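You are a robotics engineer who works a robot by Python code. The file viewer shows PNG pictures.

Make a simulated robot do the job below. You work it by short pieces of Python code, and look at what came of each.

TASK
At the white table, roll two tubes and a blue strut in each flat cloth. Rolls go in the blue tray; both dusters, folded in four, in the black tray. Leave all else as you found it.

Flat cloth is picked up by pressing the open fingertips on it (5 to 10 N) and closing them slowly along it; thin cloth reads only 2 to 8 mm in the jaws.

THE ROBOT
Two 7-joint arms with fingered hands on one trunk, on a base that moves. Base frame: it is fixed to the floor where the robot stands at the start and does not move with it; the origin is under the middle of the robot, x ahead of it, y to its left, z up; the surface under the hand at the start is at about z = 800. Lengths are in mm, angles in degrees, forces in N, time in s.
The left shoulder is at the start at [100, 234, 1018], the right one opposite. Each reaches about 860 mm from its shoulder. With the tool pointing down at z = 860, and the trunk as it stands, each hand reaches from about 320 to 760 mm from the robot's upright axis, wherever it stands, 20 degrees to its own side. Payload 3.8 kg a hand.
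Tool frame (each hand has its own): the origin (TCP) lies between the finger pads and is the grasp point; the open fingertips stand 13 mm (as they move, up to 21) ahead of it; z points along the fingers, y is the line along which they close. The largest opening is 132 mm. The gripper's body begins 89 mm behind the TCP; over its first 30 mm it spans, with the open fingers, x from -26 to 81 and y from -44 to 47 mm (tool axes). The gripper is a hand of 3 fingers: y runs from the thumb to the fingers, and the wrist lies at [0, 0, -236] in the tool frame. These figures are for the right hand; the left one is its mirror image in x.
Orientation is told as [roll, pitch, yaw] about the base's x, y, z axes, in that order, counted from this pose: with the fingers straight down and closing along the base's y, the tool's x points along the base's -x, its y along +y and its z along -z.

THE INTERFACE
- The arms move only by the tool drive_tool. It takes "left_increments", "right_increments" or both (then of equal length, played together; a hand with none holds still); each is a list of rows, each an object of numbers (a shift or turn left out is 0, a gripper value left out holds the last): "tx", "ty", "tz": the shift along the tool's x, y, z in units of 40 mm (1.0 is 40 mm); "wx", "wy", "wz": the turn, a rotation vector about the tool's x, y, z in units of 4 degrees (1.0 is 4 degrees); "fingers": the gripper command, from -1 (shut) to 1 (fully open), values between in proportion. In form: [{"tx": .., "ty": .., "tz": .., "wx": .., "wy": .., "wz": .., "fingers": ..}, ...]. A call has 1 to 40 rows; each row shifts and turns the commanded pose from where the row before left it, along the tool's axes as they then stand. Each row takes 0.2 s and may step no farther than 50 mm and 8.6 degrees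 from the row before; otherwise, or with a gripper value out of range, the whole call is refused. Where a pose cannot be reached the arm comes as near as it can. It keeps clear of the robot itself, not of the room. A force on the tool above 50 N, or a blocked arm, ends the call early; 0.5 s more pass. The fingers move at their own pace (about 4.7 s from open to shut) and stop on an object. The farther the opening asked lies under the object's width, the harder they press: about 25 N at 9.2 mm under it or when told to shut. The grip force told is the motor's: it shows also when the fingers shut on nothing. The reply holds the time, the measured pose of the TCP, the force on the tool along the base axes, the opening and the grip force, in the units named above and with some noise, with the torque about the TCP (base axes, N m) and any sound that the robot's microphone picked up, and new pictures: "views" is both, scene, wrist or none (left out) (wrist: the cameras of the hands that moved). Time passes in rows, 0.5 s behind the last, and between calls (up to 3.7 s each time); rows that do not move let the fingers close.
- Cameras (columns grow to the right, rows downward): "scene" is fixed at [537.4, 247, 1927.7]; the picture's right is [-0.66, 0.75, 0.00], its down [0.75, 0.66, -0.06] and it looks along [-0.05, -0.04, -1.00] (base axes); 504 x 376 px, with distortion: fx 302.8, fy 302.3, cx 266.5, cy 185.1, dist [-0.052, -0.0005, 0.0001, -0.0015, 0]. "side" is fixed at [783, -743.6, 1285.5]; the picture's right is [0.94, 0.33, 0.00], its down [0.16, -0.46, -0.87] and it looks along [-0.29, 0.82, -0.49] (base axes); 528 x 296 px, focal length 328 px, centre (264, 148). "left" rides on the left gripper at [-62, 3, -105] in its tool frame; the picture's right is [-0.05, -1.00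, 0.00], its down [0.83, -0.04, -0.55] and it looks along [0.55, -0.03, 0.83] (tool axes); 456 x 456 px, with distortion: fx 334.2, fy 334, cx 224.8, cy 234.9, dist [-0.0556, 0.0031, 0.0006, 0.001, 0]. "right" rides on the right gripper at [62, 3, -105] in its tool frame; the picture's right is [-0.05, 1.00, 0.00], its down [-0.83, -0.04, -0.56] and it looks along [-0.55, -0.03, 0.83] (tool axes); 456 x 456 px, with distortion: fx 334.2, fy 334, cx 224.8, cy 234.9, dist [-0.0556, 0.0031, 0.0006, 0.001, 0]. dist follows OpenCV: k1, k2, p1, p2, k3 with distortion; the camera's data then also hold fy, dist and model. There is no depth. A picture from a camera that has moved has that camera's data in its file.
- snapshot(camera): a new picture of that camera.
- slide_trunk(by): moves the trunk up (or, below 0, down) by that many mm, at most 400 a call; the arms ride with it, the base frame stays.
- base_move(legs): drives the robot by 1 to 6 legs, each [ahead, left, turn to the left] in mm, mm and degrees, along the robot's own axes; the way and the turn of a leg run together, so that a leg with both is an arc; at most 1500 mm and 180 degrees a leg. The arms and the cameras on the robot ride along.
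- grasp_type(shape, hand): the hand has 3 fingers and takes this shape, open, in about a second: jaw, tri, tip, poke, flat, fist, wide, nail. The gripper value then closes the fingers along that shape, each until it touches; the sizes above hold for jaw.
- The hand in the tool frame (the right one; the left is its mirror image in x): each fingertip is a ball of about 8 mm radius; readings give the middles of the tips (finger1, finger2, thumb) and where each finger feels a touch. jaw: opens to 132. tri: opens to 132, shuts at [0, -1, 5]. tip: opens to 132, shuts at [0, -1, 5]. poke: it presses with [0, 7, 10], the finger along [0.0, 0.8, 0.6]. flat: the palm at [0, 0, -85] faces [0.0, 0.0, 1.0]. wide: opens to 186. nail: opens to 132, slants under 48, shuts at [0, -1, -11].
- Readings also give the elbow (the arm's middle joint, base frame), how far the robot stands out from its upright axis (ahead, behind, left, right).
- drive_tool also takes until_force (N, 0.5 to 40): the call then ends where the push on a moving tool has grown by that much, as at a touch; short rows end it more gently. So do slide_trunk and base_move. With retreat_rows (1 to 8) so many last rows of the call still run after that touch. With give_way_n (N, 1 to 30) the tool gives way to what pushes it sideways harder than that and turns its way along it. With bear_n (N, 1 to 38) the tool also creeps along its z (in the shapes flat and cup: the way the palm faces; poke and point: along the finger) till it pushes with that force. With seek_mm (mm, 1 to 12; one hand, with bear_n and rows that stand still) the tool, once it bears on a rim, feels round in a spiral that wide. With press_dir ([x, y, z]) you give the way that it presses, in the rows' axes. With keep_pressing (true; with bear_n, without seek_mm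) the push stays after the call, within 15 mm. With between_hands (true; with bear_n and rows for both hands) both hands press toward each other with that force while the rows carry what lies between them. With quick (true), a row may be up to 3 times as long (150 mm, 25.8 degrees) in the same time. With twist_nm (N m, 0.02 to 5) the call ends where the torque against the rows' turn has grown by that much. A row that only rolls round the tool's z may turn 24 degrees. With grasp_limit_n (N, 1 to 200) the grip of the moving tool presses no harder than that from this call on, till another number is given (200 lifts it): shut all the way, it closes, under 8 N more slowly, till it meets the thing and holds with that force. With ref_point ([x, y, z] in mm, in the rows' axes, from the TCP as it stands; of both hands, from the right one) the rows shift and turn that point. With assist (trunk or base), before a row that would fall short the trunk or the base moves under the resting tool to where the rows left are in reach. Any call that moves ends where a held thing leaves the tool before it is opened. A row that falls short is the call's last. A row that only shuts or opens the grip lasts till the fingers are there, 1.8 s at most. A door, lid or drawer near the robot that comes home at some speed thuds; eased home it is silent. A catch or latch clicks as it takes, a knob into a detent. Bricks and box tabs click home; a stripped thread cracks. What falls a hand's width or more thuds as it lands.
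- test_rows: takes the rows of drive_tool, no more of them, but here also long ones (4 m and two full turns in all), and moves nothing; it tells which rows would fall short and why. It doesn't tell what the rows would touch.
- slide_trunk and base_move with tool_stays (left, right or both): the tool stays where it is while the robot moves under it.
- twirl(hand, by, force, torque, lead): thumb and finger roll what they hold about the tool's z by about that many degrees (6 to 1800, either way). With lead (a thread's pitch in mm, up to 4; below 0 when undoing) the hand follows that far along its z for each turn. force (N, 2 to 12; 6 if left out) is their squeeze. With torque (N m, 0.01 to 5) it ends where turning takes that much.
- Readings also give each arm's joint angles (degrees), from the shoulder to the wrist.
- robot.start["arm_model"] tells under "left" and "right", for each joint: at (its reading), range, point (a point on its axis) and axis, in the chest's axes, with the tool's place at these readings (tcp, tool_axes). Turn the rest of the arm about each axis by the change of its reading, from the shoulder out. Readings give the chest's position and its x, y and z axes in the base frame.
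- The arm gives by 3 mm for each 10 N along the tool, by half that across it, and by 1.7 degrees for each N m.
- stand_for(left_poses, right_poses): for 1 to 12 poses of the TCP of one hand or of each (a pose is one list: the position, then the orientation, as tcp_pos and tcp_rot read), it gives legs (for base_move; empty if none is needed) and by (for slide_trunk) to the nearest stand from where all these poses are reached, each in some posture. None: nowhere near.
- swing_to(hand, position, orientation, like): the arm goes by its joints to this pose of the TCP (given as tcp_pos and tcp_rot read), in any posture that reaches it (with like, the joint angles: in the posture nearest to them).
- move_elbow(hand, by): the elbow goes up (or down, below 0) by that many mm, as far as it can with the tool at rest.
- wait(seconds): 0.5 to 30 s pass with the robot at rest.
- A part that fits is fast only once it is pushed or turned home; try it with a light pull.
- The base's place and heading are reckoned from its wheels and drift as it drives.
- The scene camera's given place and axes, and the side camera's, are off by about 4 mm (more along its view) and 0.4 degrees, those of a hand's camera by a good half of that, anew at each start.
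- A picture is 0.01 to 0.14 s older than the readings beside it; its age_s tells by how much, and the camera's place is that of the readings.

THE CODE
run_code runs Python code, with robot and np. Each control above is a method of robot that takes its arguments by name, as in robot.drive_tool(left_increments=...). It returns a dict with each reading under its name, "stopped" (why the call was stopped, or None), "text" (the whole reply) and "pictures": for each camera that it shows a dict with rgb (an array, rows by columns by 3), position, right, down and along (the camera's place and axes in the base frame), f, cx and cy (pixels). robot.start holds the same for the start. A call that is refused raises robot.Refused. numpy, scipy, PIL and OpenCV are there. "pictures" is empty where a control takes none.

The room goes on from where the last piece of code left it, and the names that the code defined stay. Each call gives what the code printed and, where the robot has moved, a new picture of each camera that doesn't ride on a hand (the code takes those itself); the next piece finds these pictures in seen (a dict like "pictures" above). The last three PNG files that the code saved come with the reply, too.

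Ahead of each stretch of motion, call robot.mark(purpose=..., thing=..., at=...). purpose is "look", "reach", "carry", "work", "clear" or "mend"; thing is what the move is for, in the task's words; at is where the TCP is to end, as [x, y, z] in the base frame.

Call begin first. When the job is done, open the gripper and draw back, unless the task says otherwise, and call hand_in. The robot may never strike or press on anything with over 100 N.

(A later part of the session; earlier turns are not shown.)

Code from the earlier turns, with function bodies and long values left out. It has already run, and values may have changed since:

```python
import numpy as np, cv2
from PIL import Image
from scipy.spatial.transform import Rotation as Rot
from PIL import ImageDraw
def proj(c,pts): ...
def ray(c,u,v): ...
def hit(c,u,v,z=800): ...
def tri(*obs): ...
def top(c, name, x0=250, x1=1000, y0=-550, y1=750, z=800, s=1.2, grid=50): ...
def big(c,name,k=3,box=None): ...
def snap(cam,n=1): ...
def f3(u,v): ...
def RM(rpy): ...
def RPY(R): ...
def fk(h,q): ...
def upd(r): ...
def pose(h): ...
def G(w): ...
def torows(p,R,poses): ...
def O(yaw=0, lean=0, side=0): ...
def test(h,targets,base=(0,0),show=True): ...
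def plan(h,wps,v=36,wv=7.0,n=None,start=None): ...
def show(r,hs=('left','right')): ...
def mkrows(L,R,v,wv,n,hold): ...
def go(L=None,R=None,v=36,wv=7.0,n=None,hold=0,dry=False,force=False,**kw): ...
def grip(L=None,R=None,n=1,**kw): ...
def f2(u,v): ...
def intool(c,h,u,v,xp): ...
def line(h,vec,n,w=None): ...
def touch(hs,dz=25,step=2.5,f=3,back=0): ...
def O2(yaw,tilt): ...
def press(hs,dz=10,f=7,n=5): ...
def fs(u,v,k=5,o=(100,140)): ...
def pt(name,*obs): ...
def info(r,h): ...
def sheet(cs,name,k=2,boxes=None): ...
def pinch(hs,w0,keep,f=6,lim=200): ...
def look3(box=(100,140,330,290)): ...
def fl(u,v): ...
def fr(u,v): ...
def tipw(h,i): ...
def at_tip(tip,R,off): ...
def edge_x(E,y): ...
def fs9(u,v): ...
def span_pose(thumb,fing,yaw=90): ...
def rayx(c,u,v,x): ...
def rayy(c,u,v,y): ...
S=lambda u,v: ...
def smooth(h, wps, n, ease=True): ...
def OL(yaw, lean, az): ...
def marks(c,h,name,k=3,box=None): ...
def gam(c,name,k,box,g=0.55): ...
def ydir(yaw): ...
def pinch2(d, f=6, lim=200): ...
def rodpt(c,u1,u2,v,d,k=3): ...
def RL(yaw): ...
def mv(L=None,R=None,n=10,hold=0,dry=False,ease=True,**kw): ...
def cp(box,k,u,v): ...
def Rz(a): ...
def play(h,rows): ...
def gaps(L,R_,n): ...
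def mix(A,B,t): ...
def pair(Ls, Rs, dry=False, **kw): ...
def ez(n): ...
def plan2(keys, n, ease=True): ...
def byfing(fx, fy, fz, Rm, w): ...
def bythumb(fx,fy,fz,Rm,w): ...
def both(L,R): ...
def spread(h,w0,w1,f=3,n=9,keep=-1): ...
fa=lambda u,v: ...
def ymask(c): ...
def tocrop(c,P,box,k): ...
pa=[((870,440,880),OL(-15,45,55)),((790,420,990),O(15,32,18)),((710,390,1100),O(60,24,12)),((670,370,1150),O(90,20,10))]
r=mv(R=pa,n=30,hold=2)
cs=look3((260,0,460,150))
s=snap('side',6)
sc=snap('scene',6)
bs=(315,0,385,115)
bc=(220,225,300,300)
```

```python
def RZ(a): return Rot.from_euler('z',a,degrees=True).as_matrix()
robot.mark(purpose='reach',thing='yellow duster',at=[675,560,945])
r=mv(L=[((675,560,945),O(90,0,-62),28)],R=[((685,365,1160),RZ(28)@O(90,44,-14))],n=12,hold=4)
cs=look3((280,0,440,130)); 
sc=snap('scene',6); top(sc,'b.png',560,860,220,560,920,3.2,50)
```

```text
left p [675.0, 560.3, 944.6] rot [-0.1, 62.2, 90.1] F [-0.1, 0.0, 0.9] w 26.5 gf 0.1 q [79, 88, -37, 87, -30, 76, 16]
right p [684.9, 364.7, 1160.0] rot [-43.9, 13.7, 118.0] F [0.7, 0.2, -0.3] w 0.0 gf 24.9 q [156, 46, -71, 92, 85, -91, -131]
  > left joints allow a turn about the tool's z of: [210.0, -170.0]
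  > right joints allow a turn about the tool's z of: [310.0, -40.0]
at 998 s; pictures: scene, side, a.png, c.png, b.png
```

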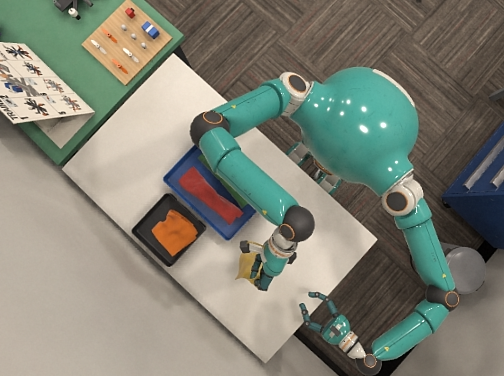

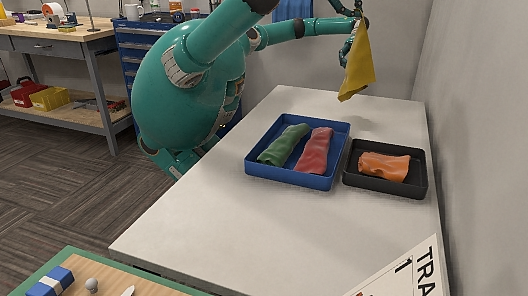

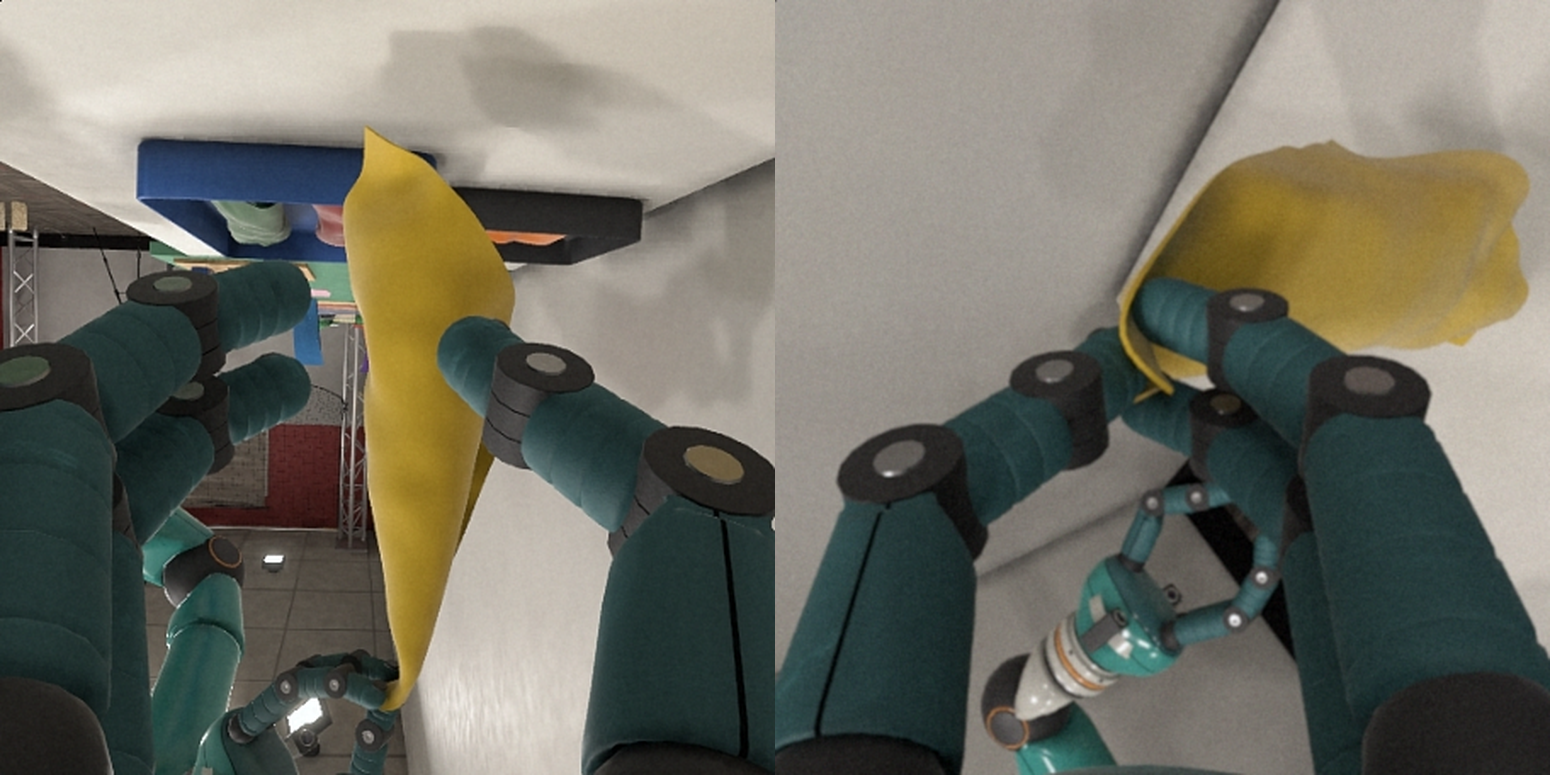

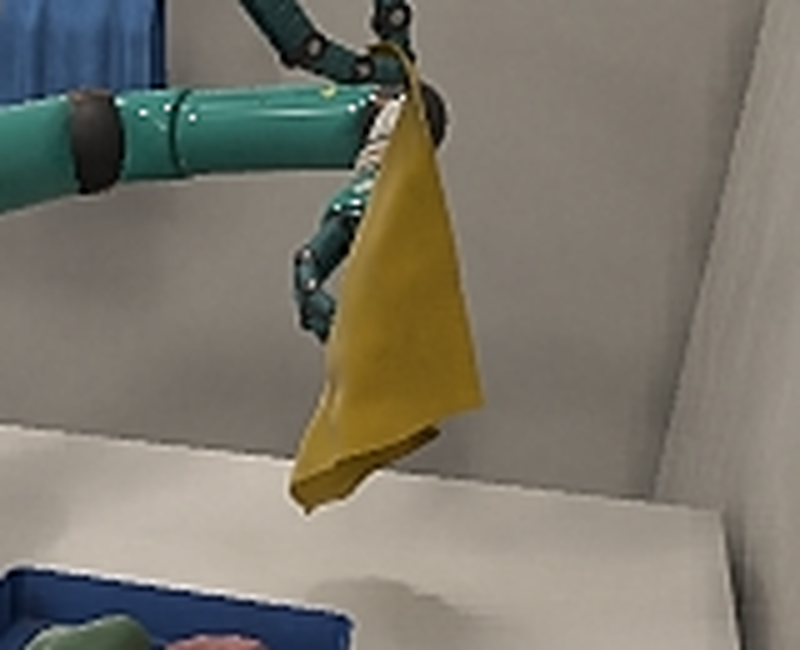

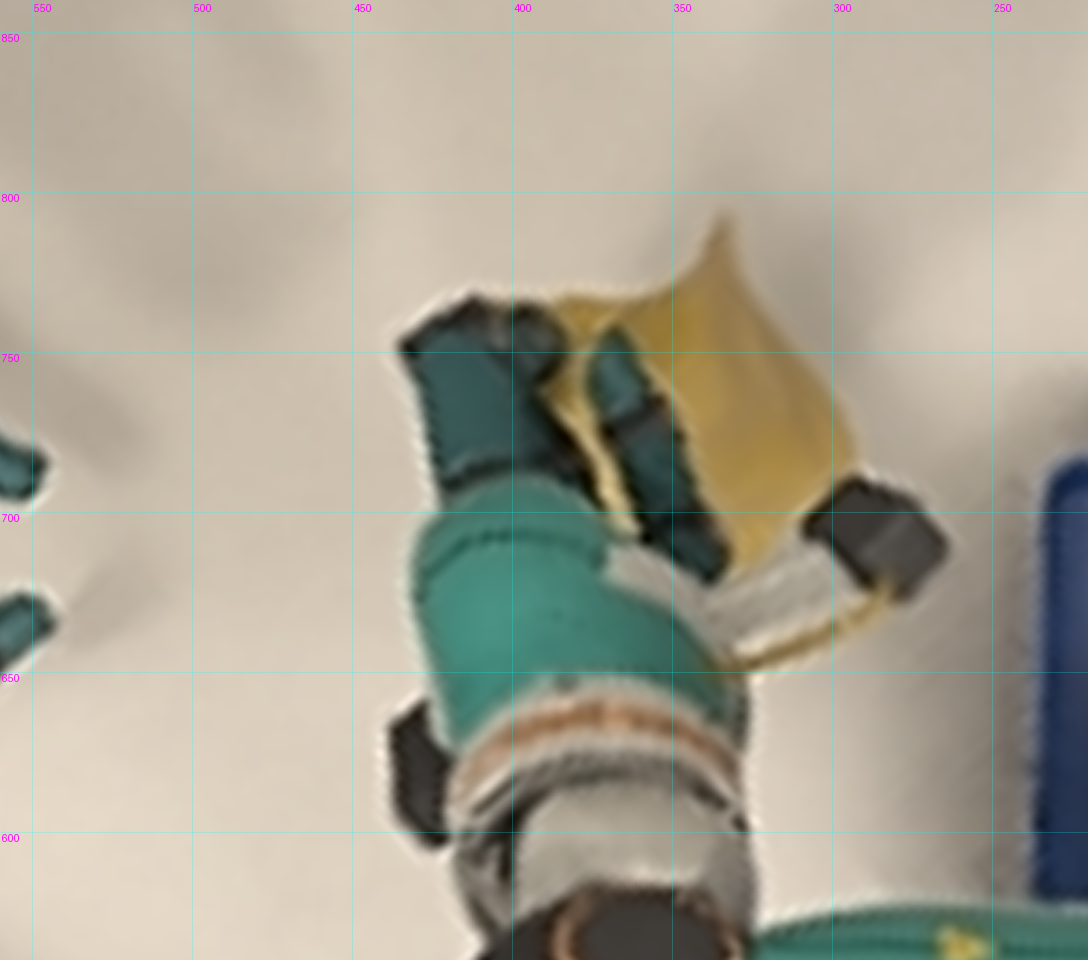

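```python
def path(t):
    yaw=118+(-115-118)*t
    # tilt given in the hand's own frame
    lean=44+(-3-44)*min(t*1.25,1); side=-14
    return (np.array([685,365,1160])+np.array([15,-20,-10])*t, RZ(yaw-90)@O(90,lean,side))
for t in (0.25,.5,.75,1): print(t,test('right',[path(tt) for tt in np.linspace(0.05,t,8)],base=(140.4,313.2)))
```

```text
0.25 every row is in reach
0.5 right hand would fall short: row 5, 6, 7, 8 (row 5: joint 1, 6 at its end (1 is at the shoulder); short by 1.0 mm and 15.0 degrees; no clear posture reaches the last pose from here; it does with the base 200.0 mm ahead and 0.0 to the left and the trunk moved by 150.0; with assist the robot looks for a place from which the rows are in reach)
0.75 right hand would fall short: row 4, 5, 6, 7, 8 (row 4: joint 1, 3, 6 at its end (1 is at the shoulder); short by 3.0 mm and 24.0 degrees; the last pose is in reach with the trunk moved by 50.0 mm; with assist the robot looks for a place from which the rows are in reach)
1 right hand would fall short: row 3, 4, 5, 6, 7, 8 (row 3: joint 1, 6 at its end (1 is at the shoulder); short by 2.0 mm and 18.0 degrees; another posture of the arm reaches the last pose; with assist the robot looks for a place from which the rows are in reach)
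at 1003 s; pictures: scene, side
```

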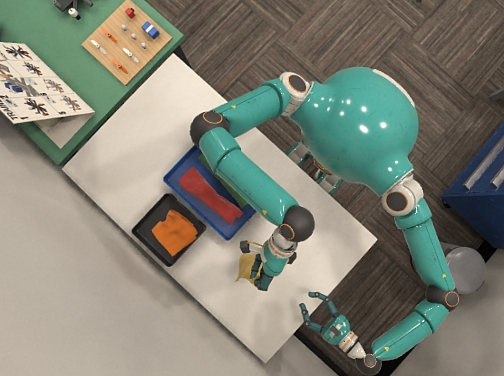

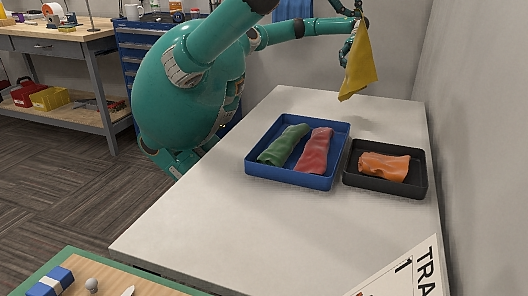

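```python
p0,R0=pose('right'); z=R0[:,2]; print(np.degrees(np.arccos(-z[2])),np.degrees(np.arctan2(z[1],z[0])))
def path(t,le=18,ae=65,ye=-112,pe=(700,345,1150)):
    return (np.array([685,365,1160])*(1-t)+np.array(pe)*t, OL(112+(ye-112)*t,45.6+(le-45.6)*t,14+(ae-14)*t))
print(np.degrees(Rot.from_matrix(path(0)[1].T@R0).magnitude()))
for le,ae in ((18,65),(14,65),(18,85),(12,85)):
    print(le,ae,test('right',[path(tt,le,ae) for tt in np.linspace(0.08,1,12)],base=(140.4,313.2)))
```

```text
45.56892028908593 14.173650298933362
117.93832620734628
18 65 right hand would fall short: row 4, 5, 6, 7, 8, 9, 10, 11, 12 (row 4: joint 1, 6 at its end (1 is at the shoulder); short by 3.0 mm and 18.0 degrees; another posture of the arm reaches the last pose; with assist the robot looks for a place from which the rows are in reach)
14 65 right hand would fall short: row 4, 5, 6, 7, 8, 9, 10, 11, 12 (row 4: joint 1, 6 at its end (1 is at the shoulder); short by 3.0 mm and 16.0 degrees; another posture of the arm reaches the last pose; with assist the robot looks for a place from which the rows are in reach)
18 85 right hand would fall short: row 4, 5, 6, 7, 8, 9, 10, 11, 12 (row 4: joint 1, 6 at its end (1 is at the shoulder); short by 3.0 mm and 20.0 degrees; another posture of the arm reaches the last pose; with assist the robot looks for a place from which the rows are in reach)
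12 85 right hand would fall short: row 4, 5, 6, 7, 8, 9, 10, 11, 12 (row 4: joint 1, 6 at its end (1 is at the shoulder); short by 3.0 mm and 17.0 degrees; another posture of the arm reaches the last pose; with assist the robot looks for a place from which the rows are in reach)
at 1007 s; pictures: scene, side
```

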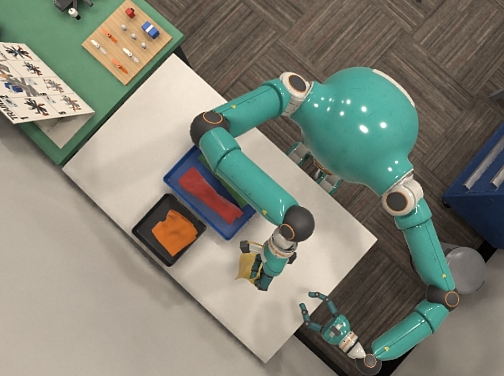

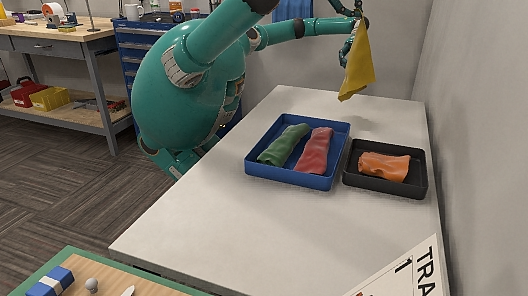

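```python
R0=np.diag([-1.,1,-1])
import types
used=set()
for nme,f in list(globals().items()):
    if isinstance(f,types.FunctionType) and f.__globals__ is globals():
        used|={n for n in f.__code__.co_names if n in globals() and not isinstance(globals()[n],(types.FunctionType,types.ModuleType))}
print(used)
pc,Rc=pose('right'); print(np.degrees(Rot.from_matrix(path(0)[1].T@Rc).magnitude()), Rc.round(2))
for le,ae in ((18,65),(14,65),(18,85),(12,85)):
    print(le,ae,test('right',[path(tt,le,ae) for tt in np.linspace(0.08,1,12)],base=(140.4,313.2)))
```

```text
{'PI', 'robot', 'ST', 'R0', 'PchipInterpolator', 'T', 'Rot', 'LR', 'Slerp', 'AM'}
11.491975241882576 [[ 0.46 -0.56  0.69]
 [-0.86 -0.48  0.17]
 [ 0.24 -0.67 -0.7 ]]
18 65 every row is in reach
14 65 every row is in reach
18 85 every row is in reach
12 85 every row is in reach
at 1012 s; pictures: scene, side
```

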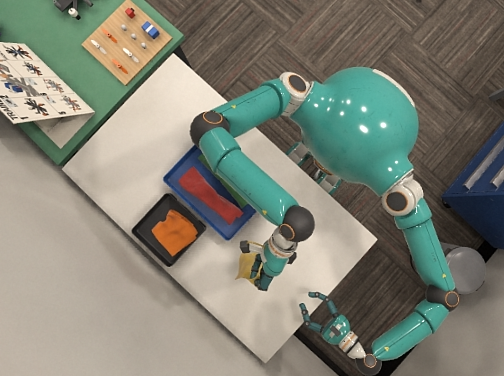

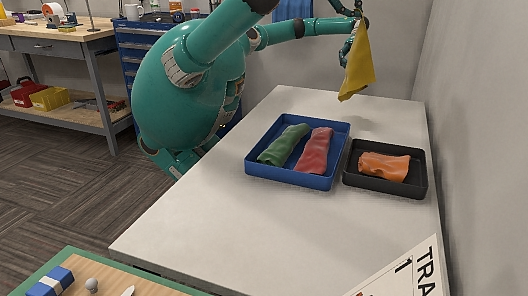

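```python
def path(t,le=14,ae=85,ye=-120,pe=(705,345,1150)):
    k=min(t/0.55,1); k=k*(2-k)
    return (np.array([685,365,1160])*(1-t)+np.array(pe)*t, OL(123.5+(ye-123.5)*t,45.6+(le-45.6)*k,14+(ae-14)*t),None)
tt=np.linspace(0,1,37)[1:]; tt=0.75*tt+0.25*(3*tt**2-2*tt**3)
rows=torows(*pose('right'),[path(t) for t in tt])
print(max(np.linalg.norm([r.get(k,0) for k in('wx','wy','wz')])*4 for r in rows))
t_=robot.test_rows(right_increments=rows)['text']; print(t_.split('\n')[0])
if 'fall short' not in t_:
    robot.mark(purpose='carry',thing='yellow duster',at=[705,345,1150])
    r=upd(robot.drive_tool(right_increments=rows+[{}]*3)); show(r,['right'])
    cs=look3((280,0,440,130)); 
    sc=snap('scene',6); top(sc,'b.png',560,860,220,560,920,3.2,50)
```

```text
7.71367140902437
every row is in reach
right p [705.4, 345.4, 1150.1] rot [-5.9, 12.7, -120.7] F [0.7, -0.3, -0.3] w 0.0 gf 25.0 q [157, 29, -79, 33, 120, -109, 78]
  > right joints allow a turn about the tool's z of: [100.0, -250.0]
at 1024 s; pictures: scene, side, a.png, c.png, b.png
```

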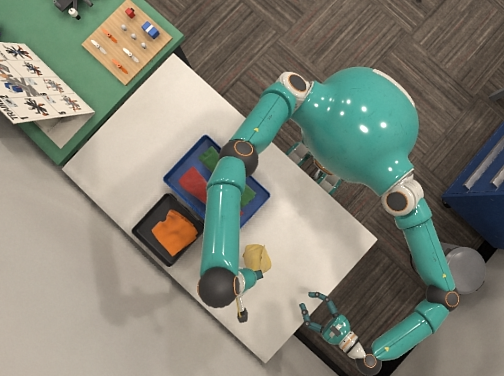

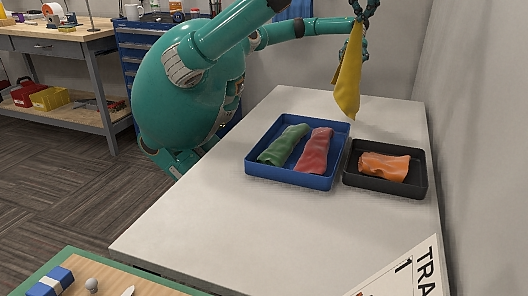

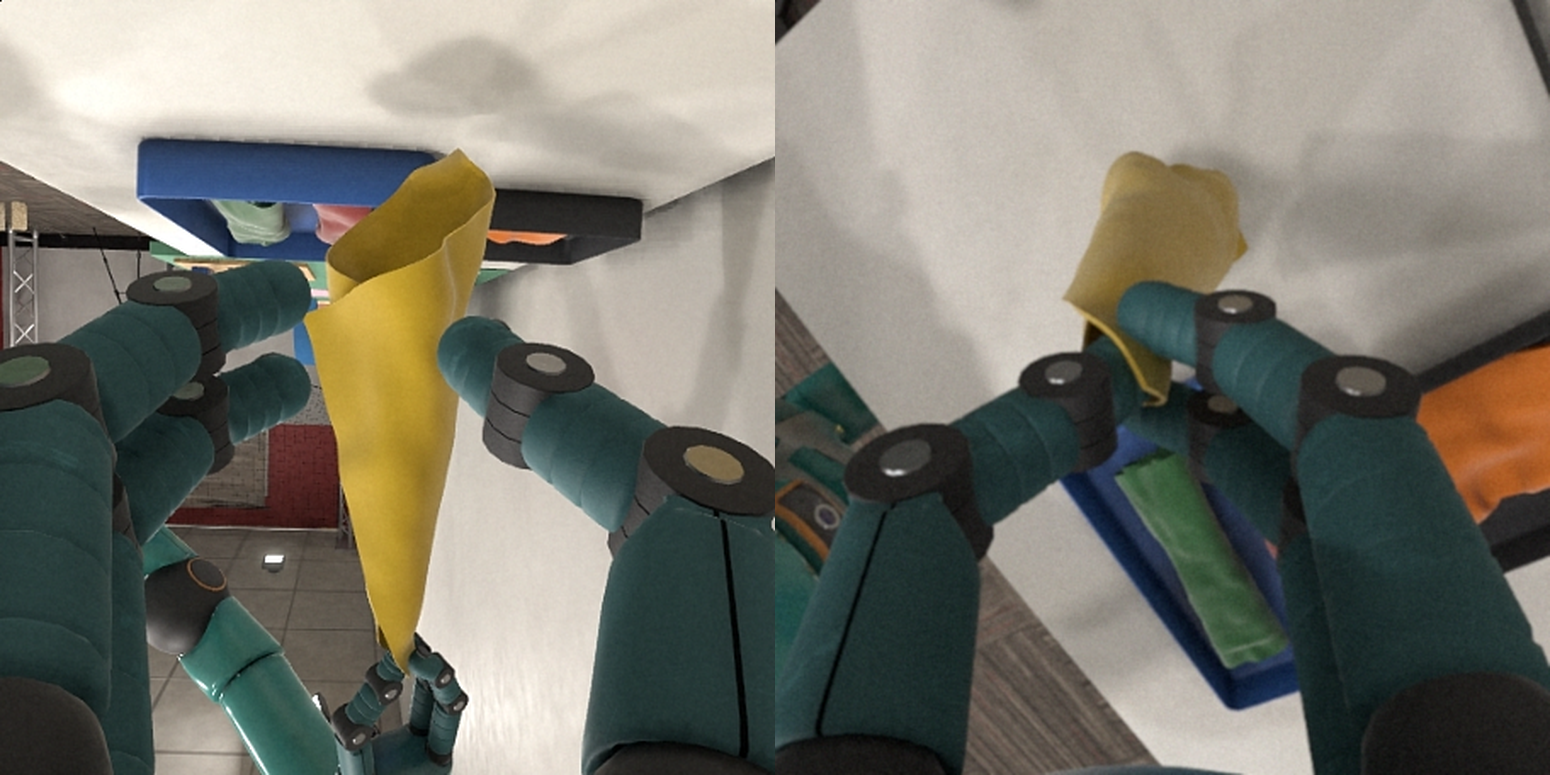

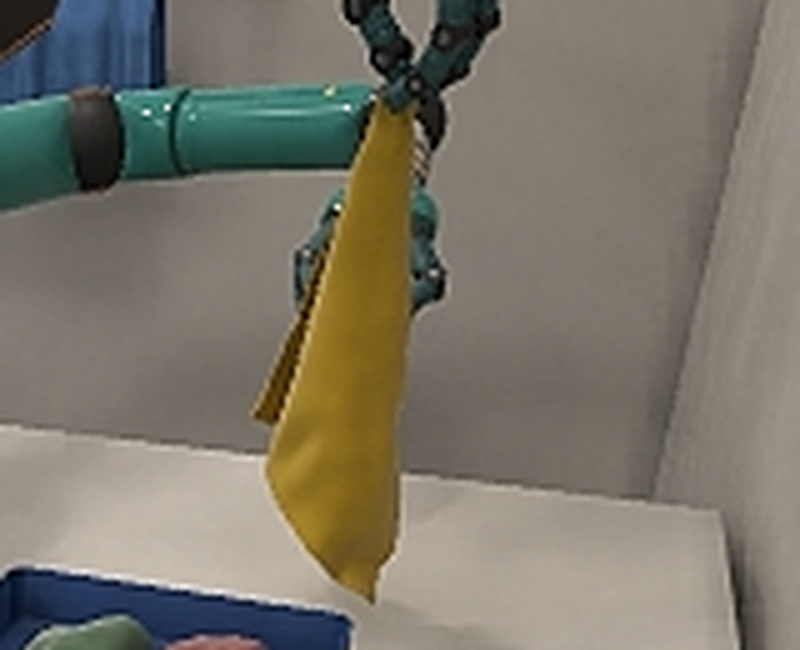

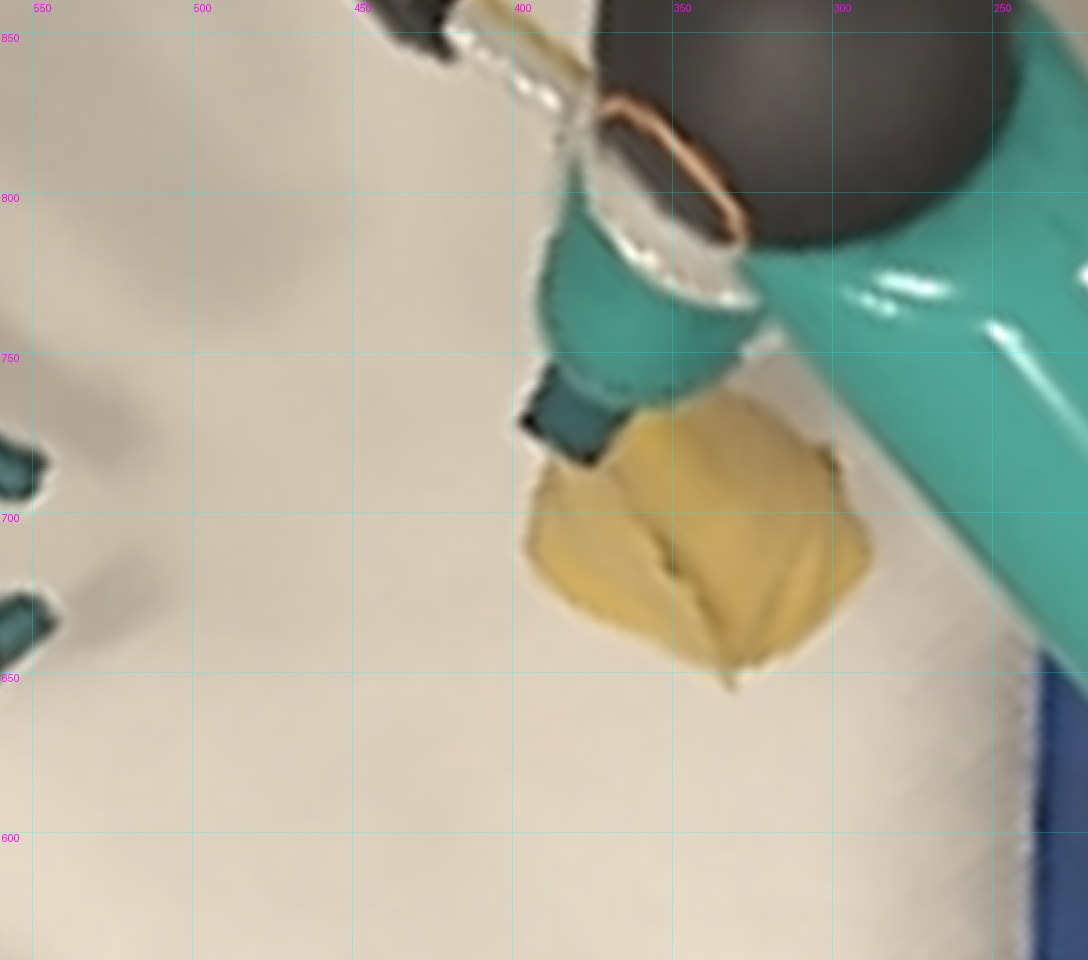

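```python
wp=[((680,355,1154),OL(-143,26,102)),((660,360,1156),OL(-163,40,112))]
mv(R=wp,n=12,dry=True)
r=mv(R=wp,n=12,hold=5)
cs=look3((280,0,440,130)); 
sc=snap('scene',6); top(sc,'b.png',560,860,220,560,930,3.2,50)
```

```text
12 [(5.2, 5.5)] every row is in reach
right p [660.0, 359.7, 1155.9] rot [-39.8, -3.3, -161.6] F [0.2, 0.4, -0.2] w 0.0 gf 24.5 q [149, 44, -74, 52, 143, -96, 131]
  > right joints allow a turn about the tool's z of: [50.0, -310.0]
at 1031 s; pictures: scene, side, a.png, c.png, b.png
```

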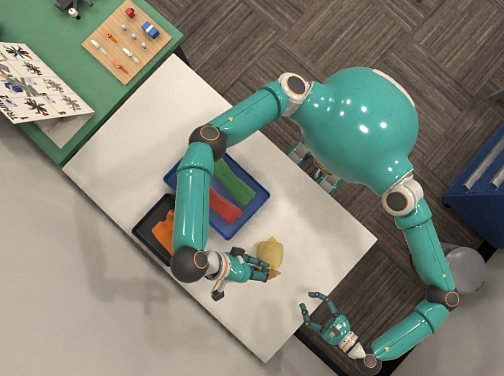

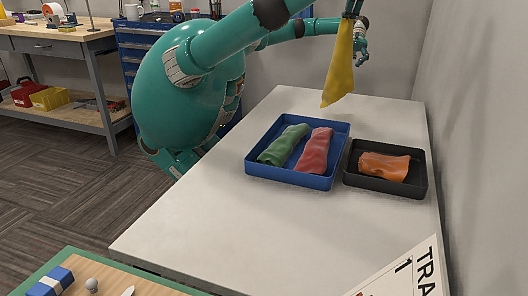

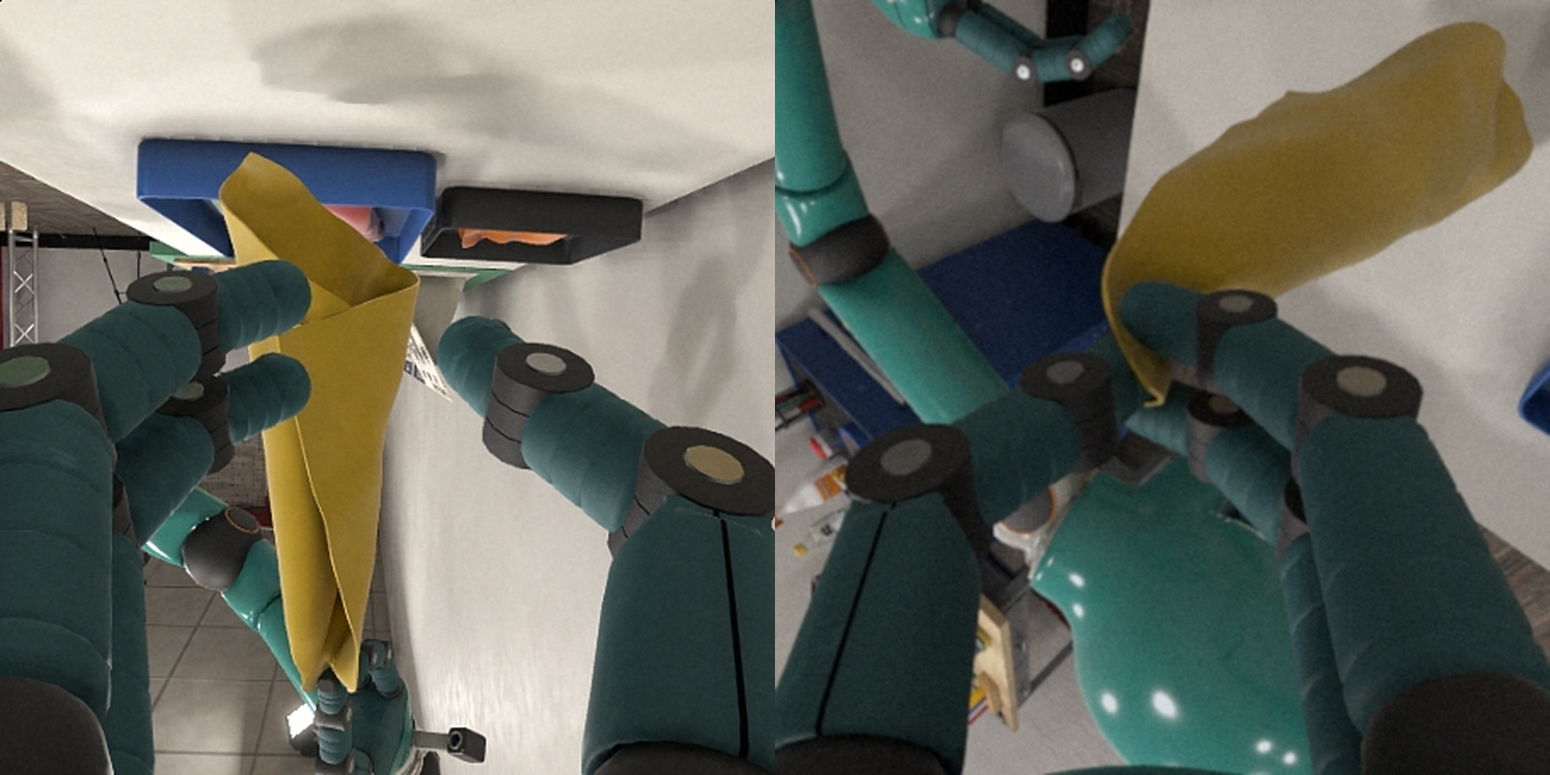

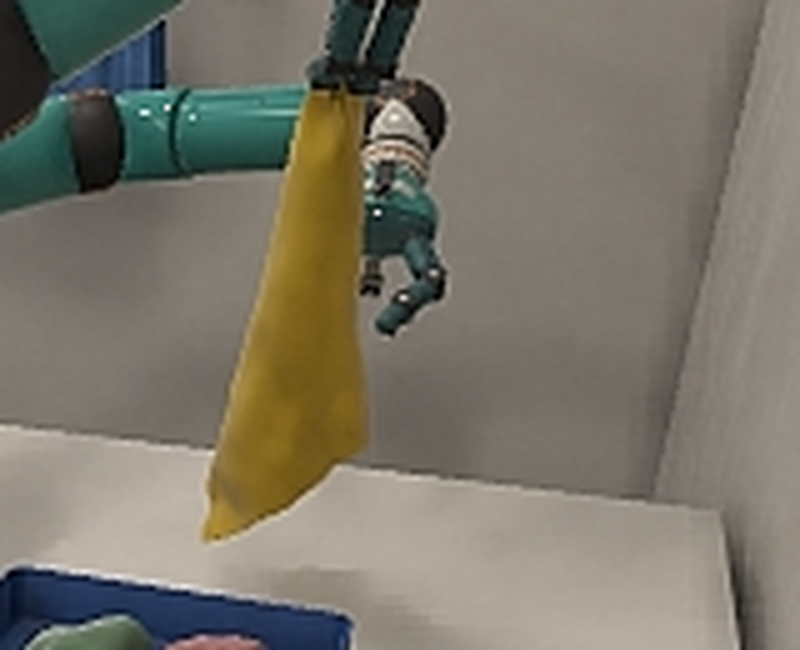

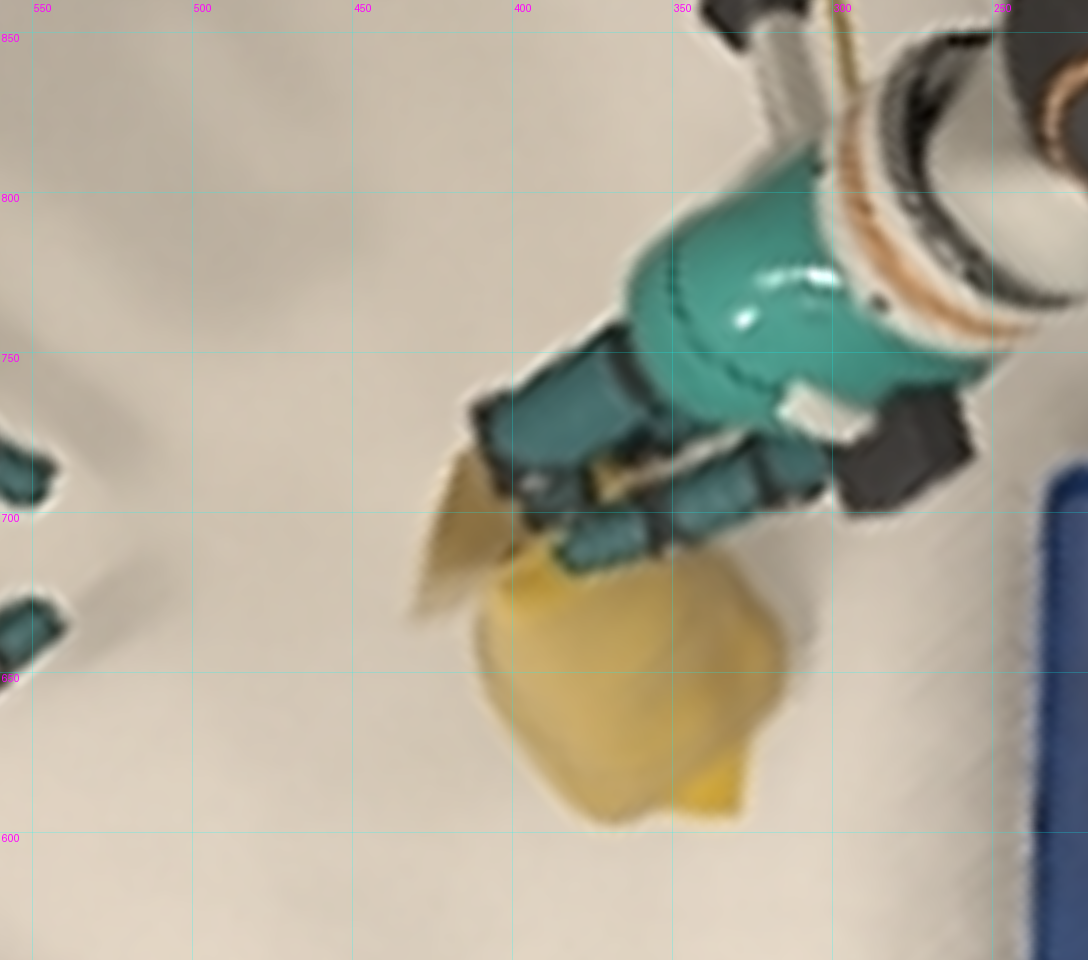

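```python
robot.mark(purpose='reach',thing='yellow duster',at=[672,525,955])
kw=dict(L=[((672,525,955),RZ(26)@O(90,0,-66),26)],R=[((685,358,1156),OL(-190,42,102))],n=9)
mv(**kw,dry=True)
r=mv(**kw,hold=5)
cs=look3((280,0,440,130)); 
sc=snap('scene',6); top(sc,'b.png',580,820,300,560,930,4,20)
```

```text
9 [(5.1, 3.6), (3.5, 3.6)] every row is in reach
left p [671.3, 524.9, 954.6] rot [-0.2, 65.8, 115.5] F [0.0, 0.5, 1.1] w 25.0 gf 0.1 q [66, 106, -34, 115, -22, 34, 25]
right p [685.1, 357.3, 1155.6] rot [-39.9, -14.3, 175.4] F [0.1, 0.5, 0.1] w 0.0 gf 25.2 q [149, 47, -78, 56, 143, -89, 154]
  > left joints allow a turn about the tool's z of: [230.0, -150.0]
  > right joints allow a turn about the tool's z of: [20.0, -340.0]
at 1037 s; pictures: scene, side, a.png, c.png, b.png
```

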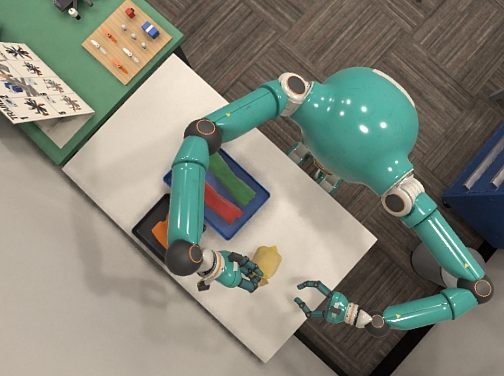

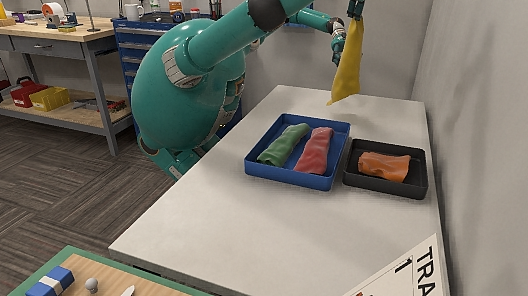

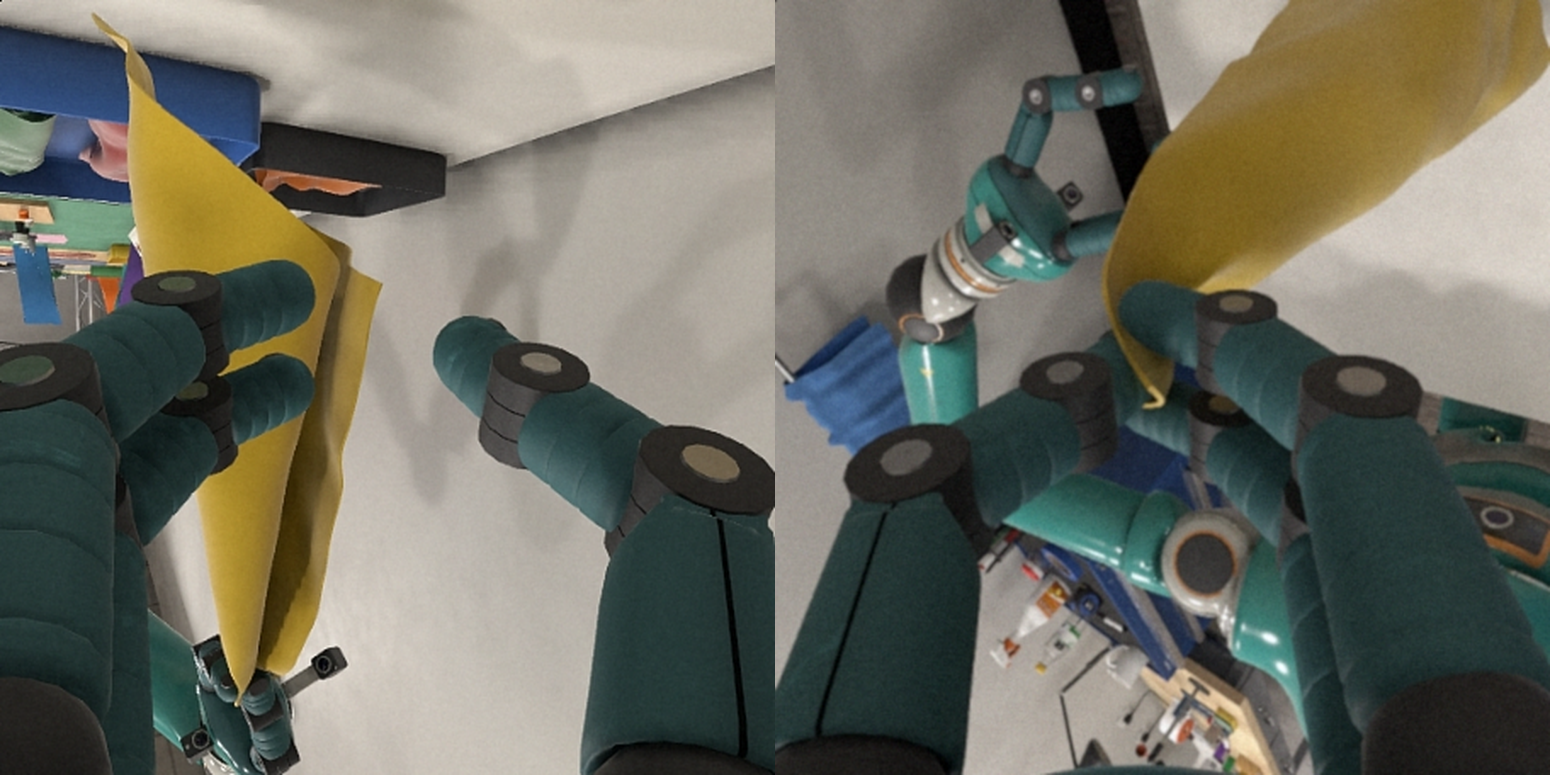

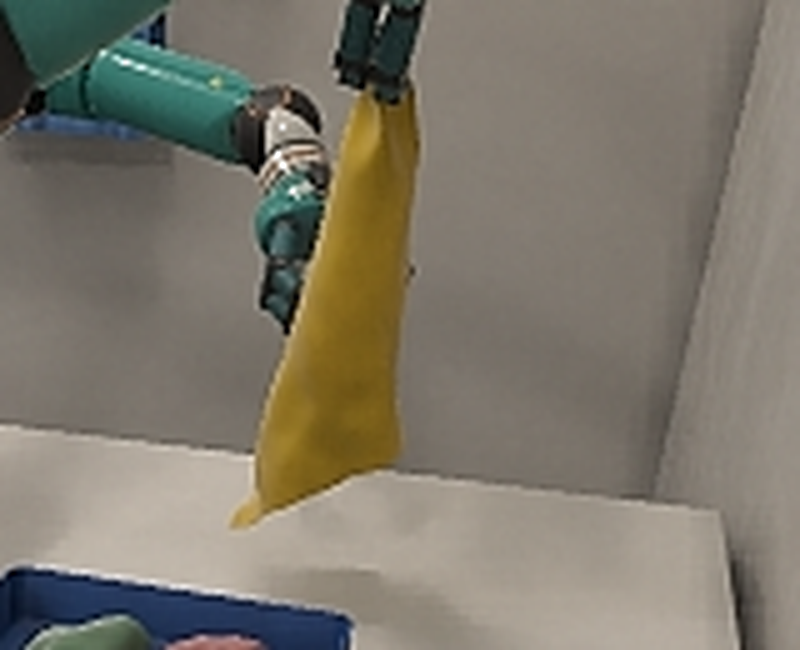

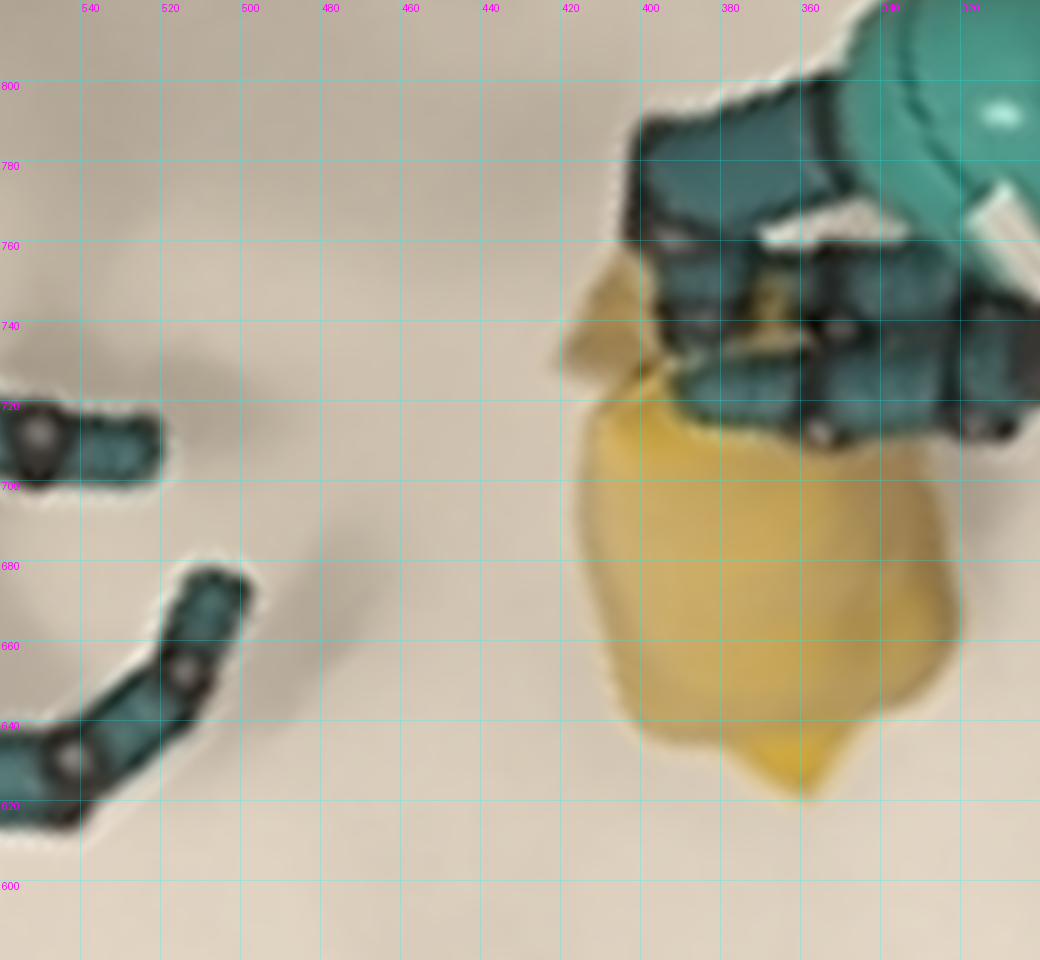

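```python
def shifted(c,d):
    c2=dict(c); c2['position']=np.array(c['position'])+np.array(d); return c2
tt_=tipw('left',2); f0=tipw('left',0); f1=tipw('left',1); print(tt_,f0,f1)
scL=shifted(sc,(-11,12,-2))
im=top(scL,None,620,800,360,580,955,5,0); I=Image.fromarray(im); D=ImageDraw.Draw(I)
for q in (tt_,f0,f1):
    h_=hit(scL,*proj(scL,q),955); u,v=(580-h_[1])*5,(800-h_[0])*5; D.ellipse([u-40,v-40,u+40,v+40],outline=(255,0,0))
I.save('b.png')
gam(cs[0],'a.png',6,(130,110,290,290),0.8)
qs=proj(sc,np.array([727,423,930.]))
Q=pt('Q',(cs[0],*fl(382,285)),(scL,*qs))
cA=cs[0]
```

```text
[693.31886258 530.57480609 952.53208639] [652.53927589 516.42259528 941.52525946] [656.51106263 506.70756311 963.12833933]
Q [715.5 434.4 932.7] [0.5 0.5]
at 1037 s; pictures: b.png, a.png
```

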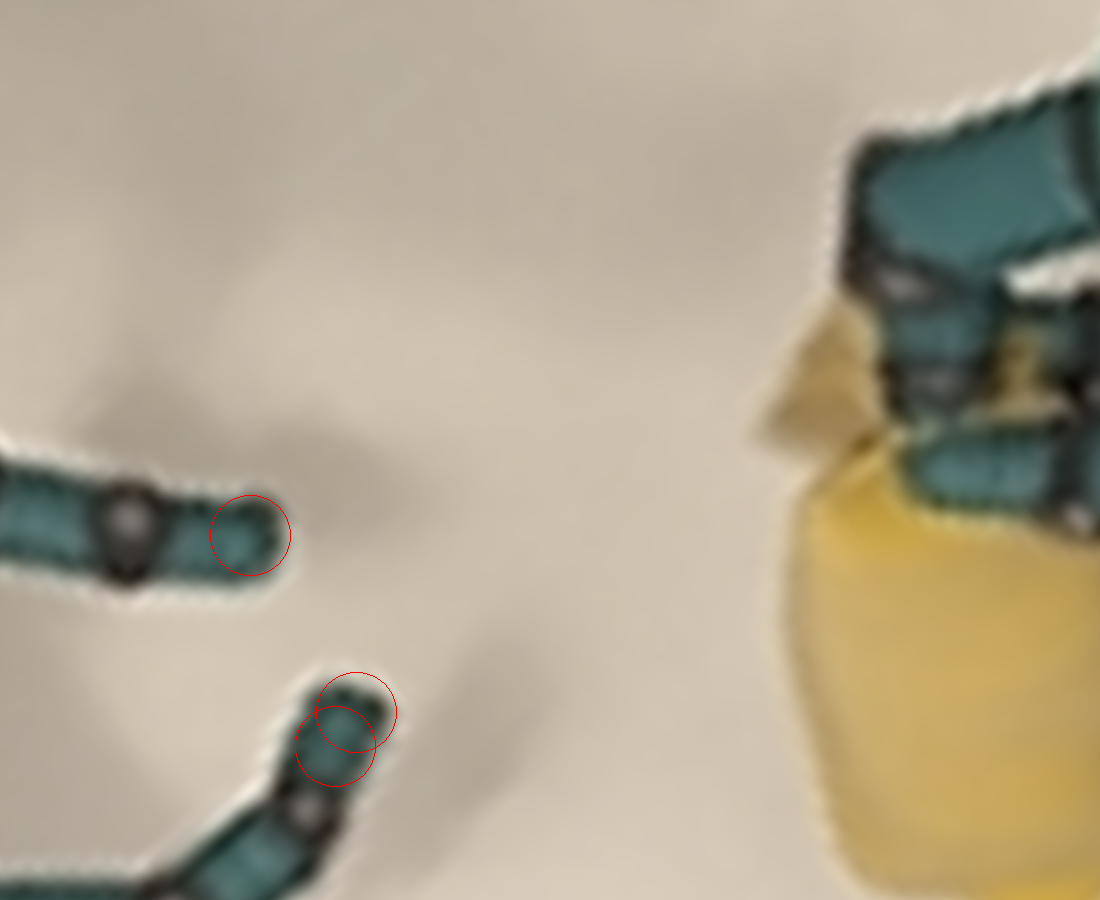

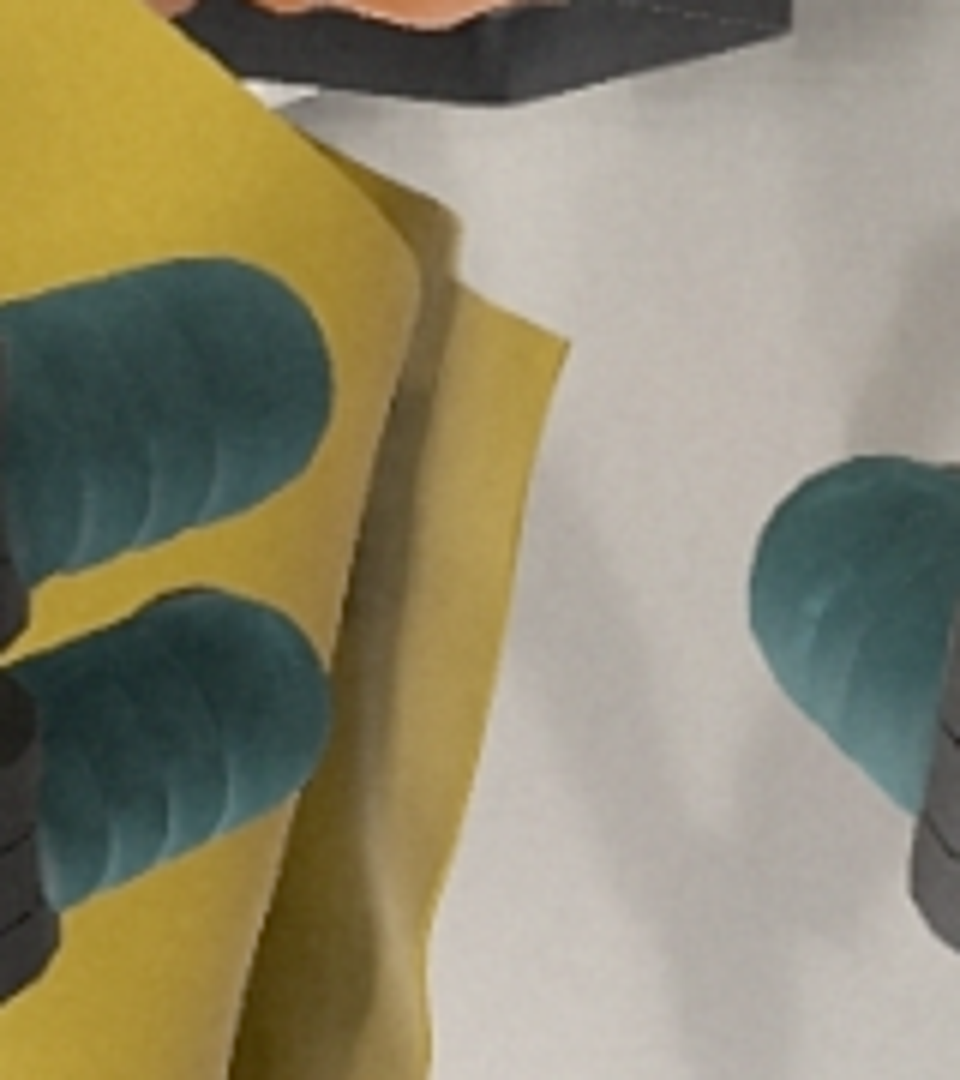

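```python
def ray(c,u,v):
    o=np.array(c['position'],float); a=rayy(c,u,v,o[1]-100); d=a-o; return o,d/np.linalg.norm(d)
def planehit(c,u,v,A,B_,C_):
    o,d=ray(c,u,v); n=np.cross(B_-A,C_-A); return o+d*((A-o)@n)/(d@n)
off=np.array([-11,12,-2.]); So=np.array(sc['position'])+off
bx=(130,110,290,290)
for (u,v) in [(570,345),(535,450),(505,620),(470,800),(430,930)]:
    print('edge',planehit(cA,*cp(bx,6,u,v),So,np.array([727,423,930])+off,np.array([757,404,930])+off).round(1))
print('bot',planehit(cA,*cp(bx,6,455,280),So,np.array([727,423,930])+off,np.array([723,405,930])+off).round(1))
print(cA['position'])
top(snap('scene',10),'b.png',670,790,360,450,930,10,10)
gam(cs[1],'a.png',4,(170,0,400,200),0.6)
```

```text
Traceback (most recent call last):
  File "code328", line 2, in ray
    o=np.array(c['position'],float); a=rayy(c,u,v,o[1]-100); d=a-o; return o,d/np.linalg.norm(d)
                                       ~~~~^^^^^^^^^^^^^^^^
  File "code77", line 6, in rayy
    a=hit(c,u,v,800); o=np.array(c['position']); d=a-o; return o+d*(y-o[1])/d[1]
  File "code2", line 19, in hit
    r=ray(c,u,v); return c['position']+r*(z-c['position'][2])/r[2]
  File "code328", line 2, in ray
    o=np.array(c['position'],float); a=rayy(c,u,v,o[1]-100); d=a-o; return o,d/np.linalg.norm(d)
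                                       ~~~~^^^^^^^^^^^^^^^^
RecursionError: maximum recursion depth exceeded
at 1037 s; pictures: none, as the robot has not moved
```

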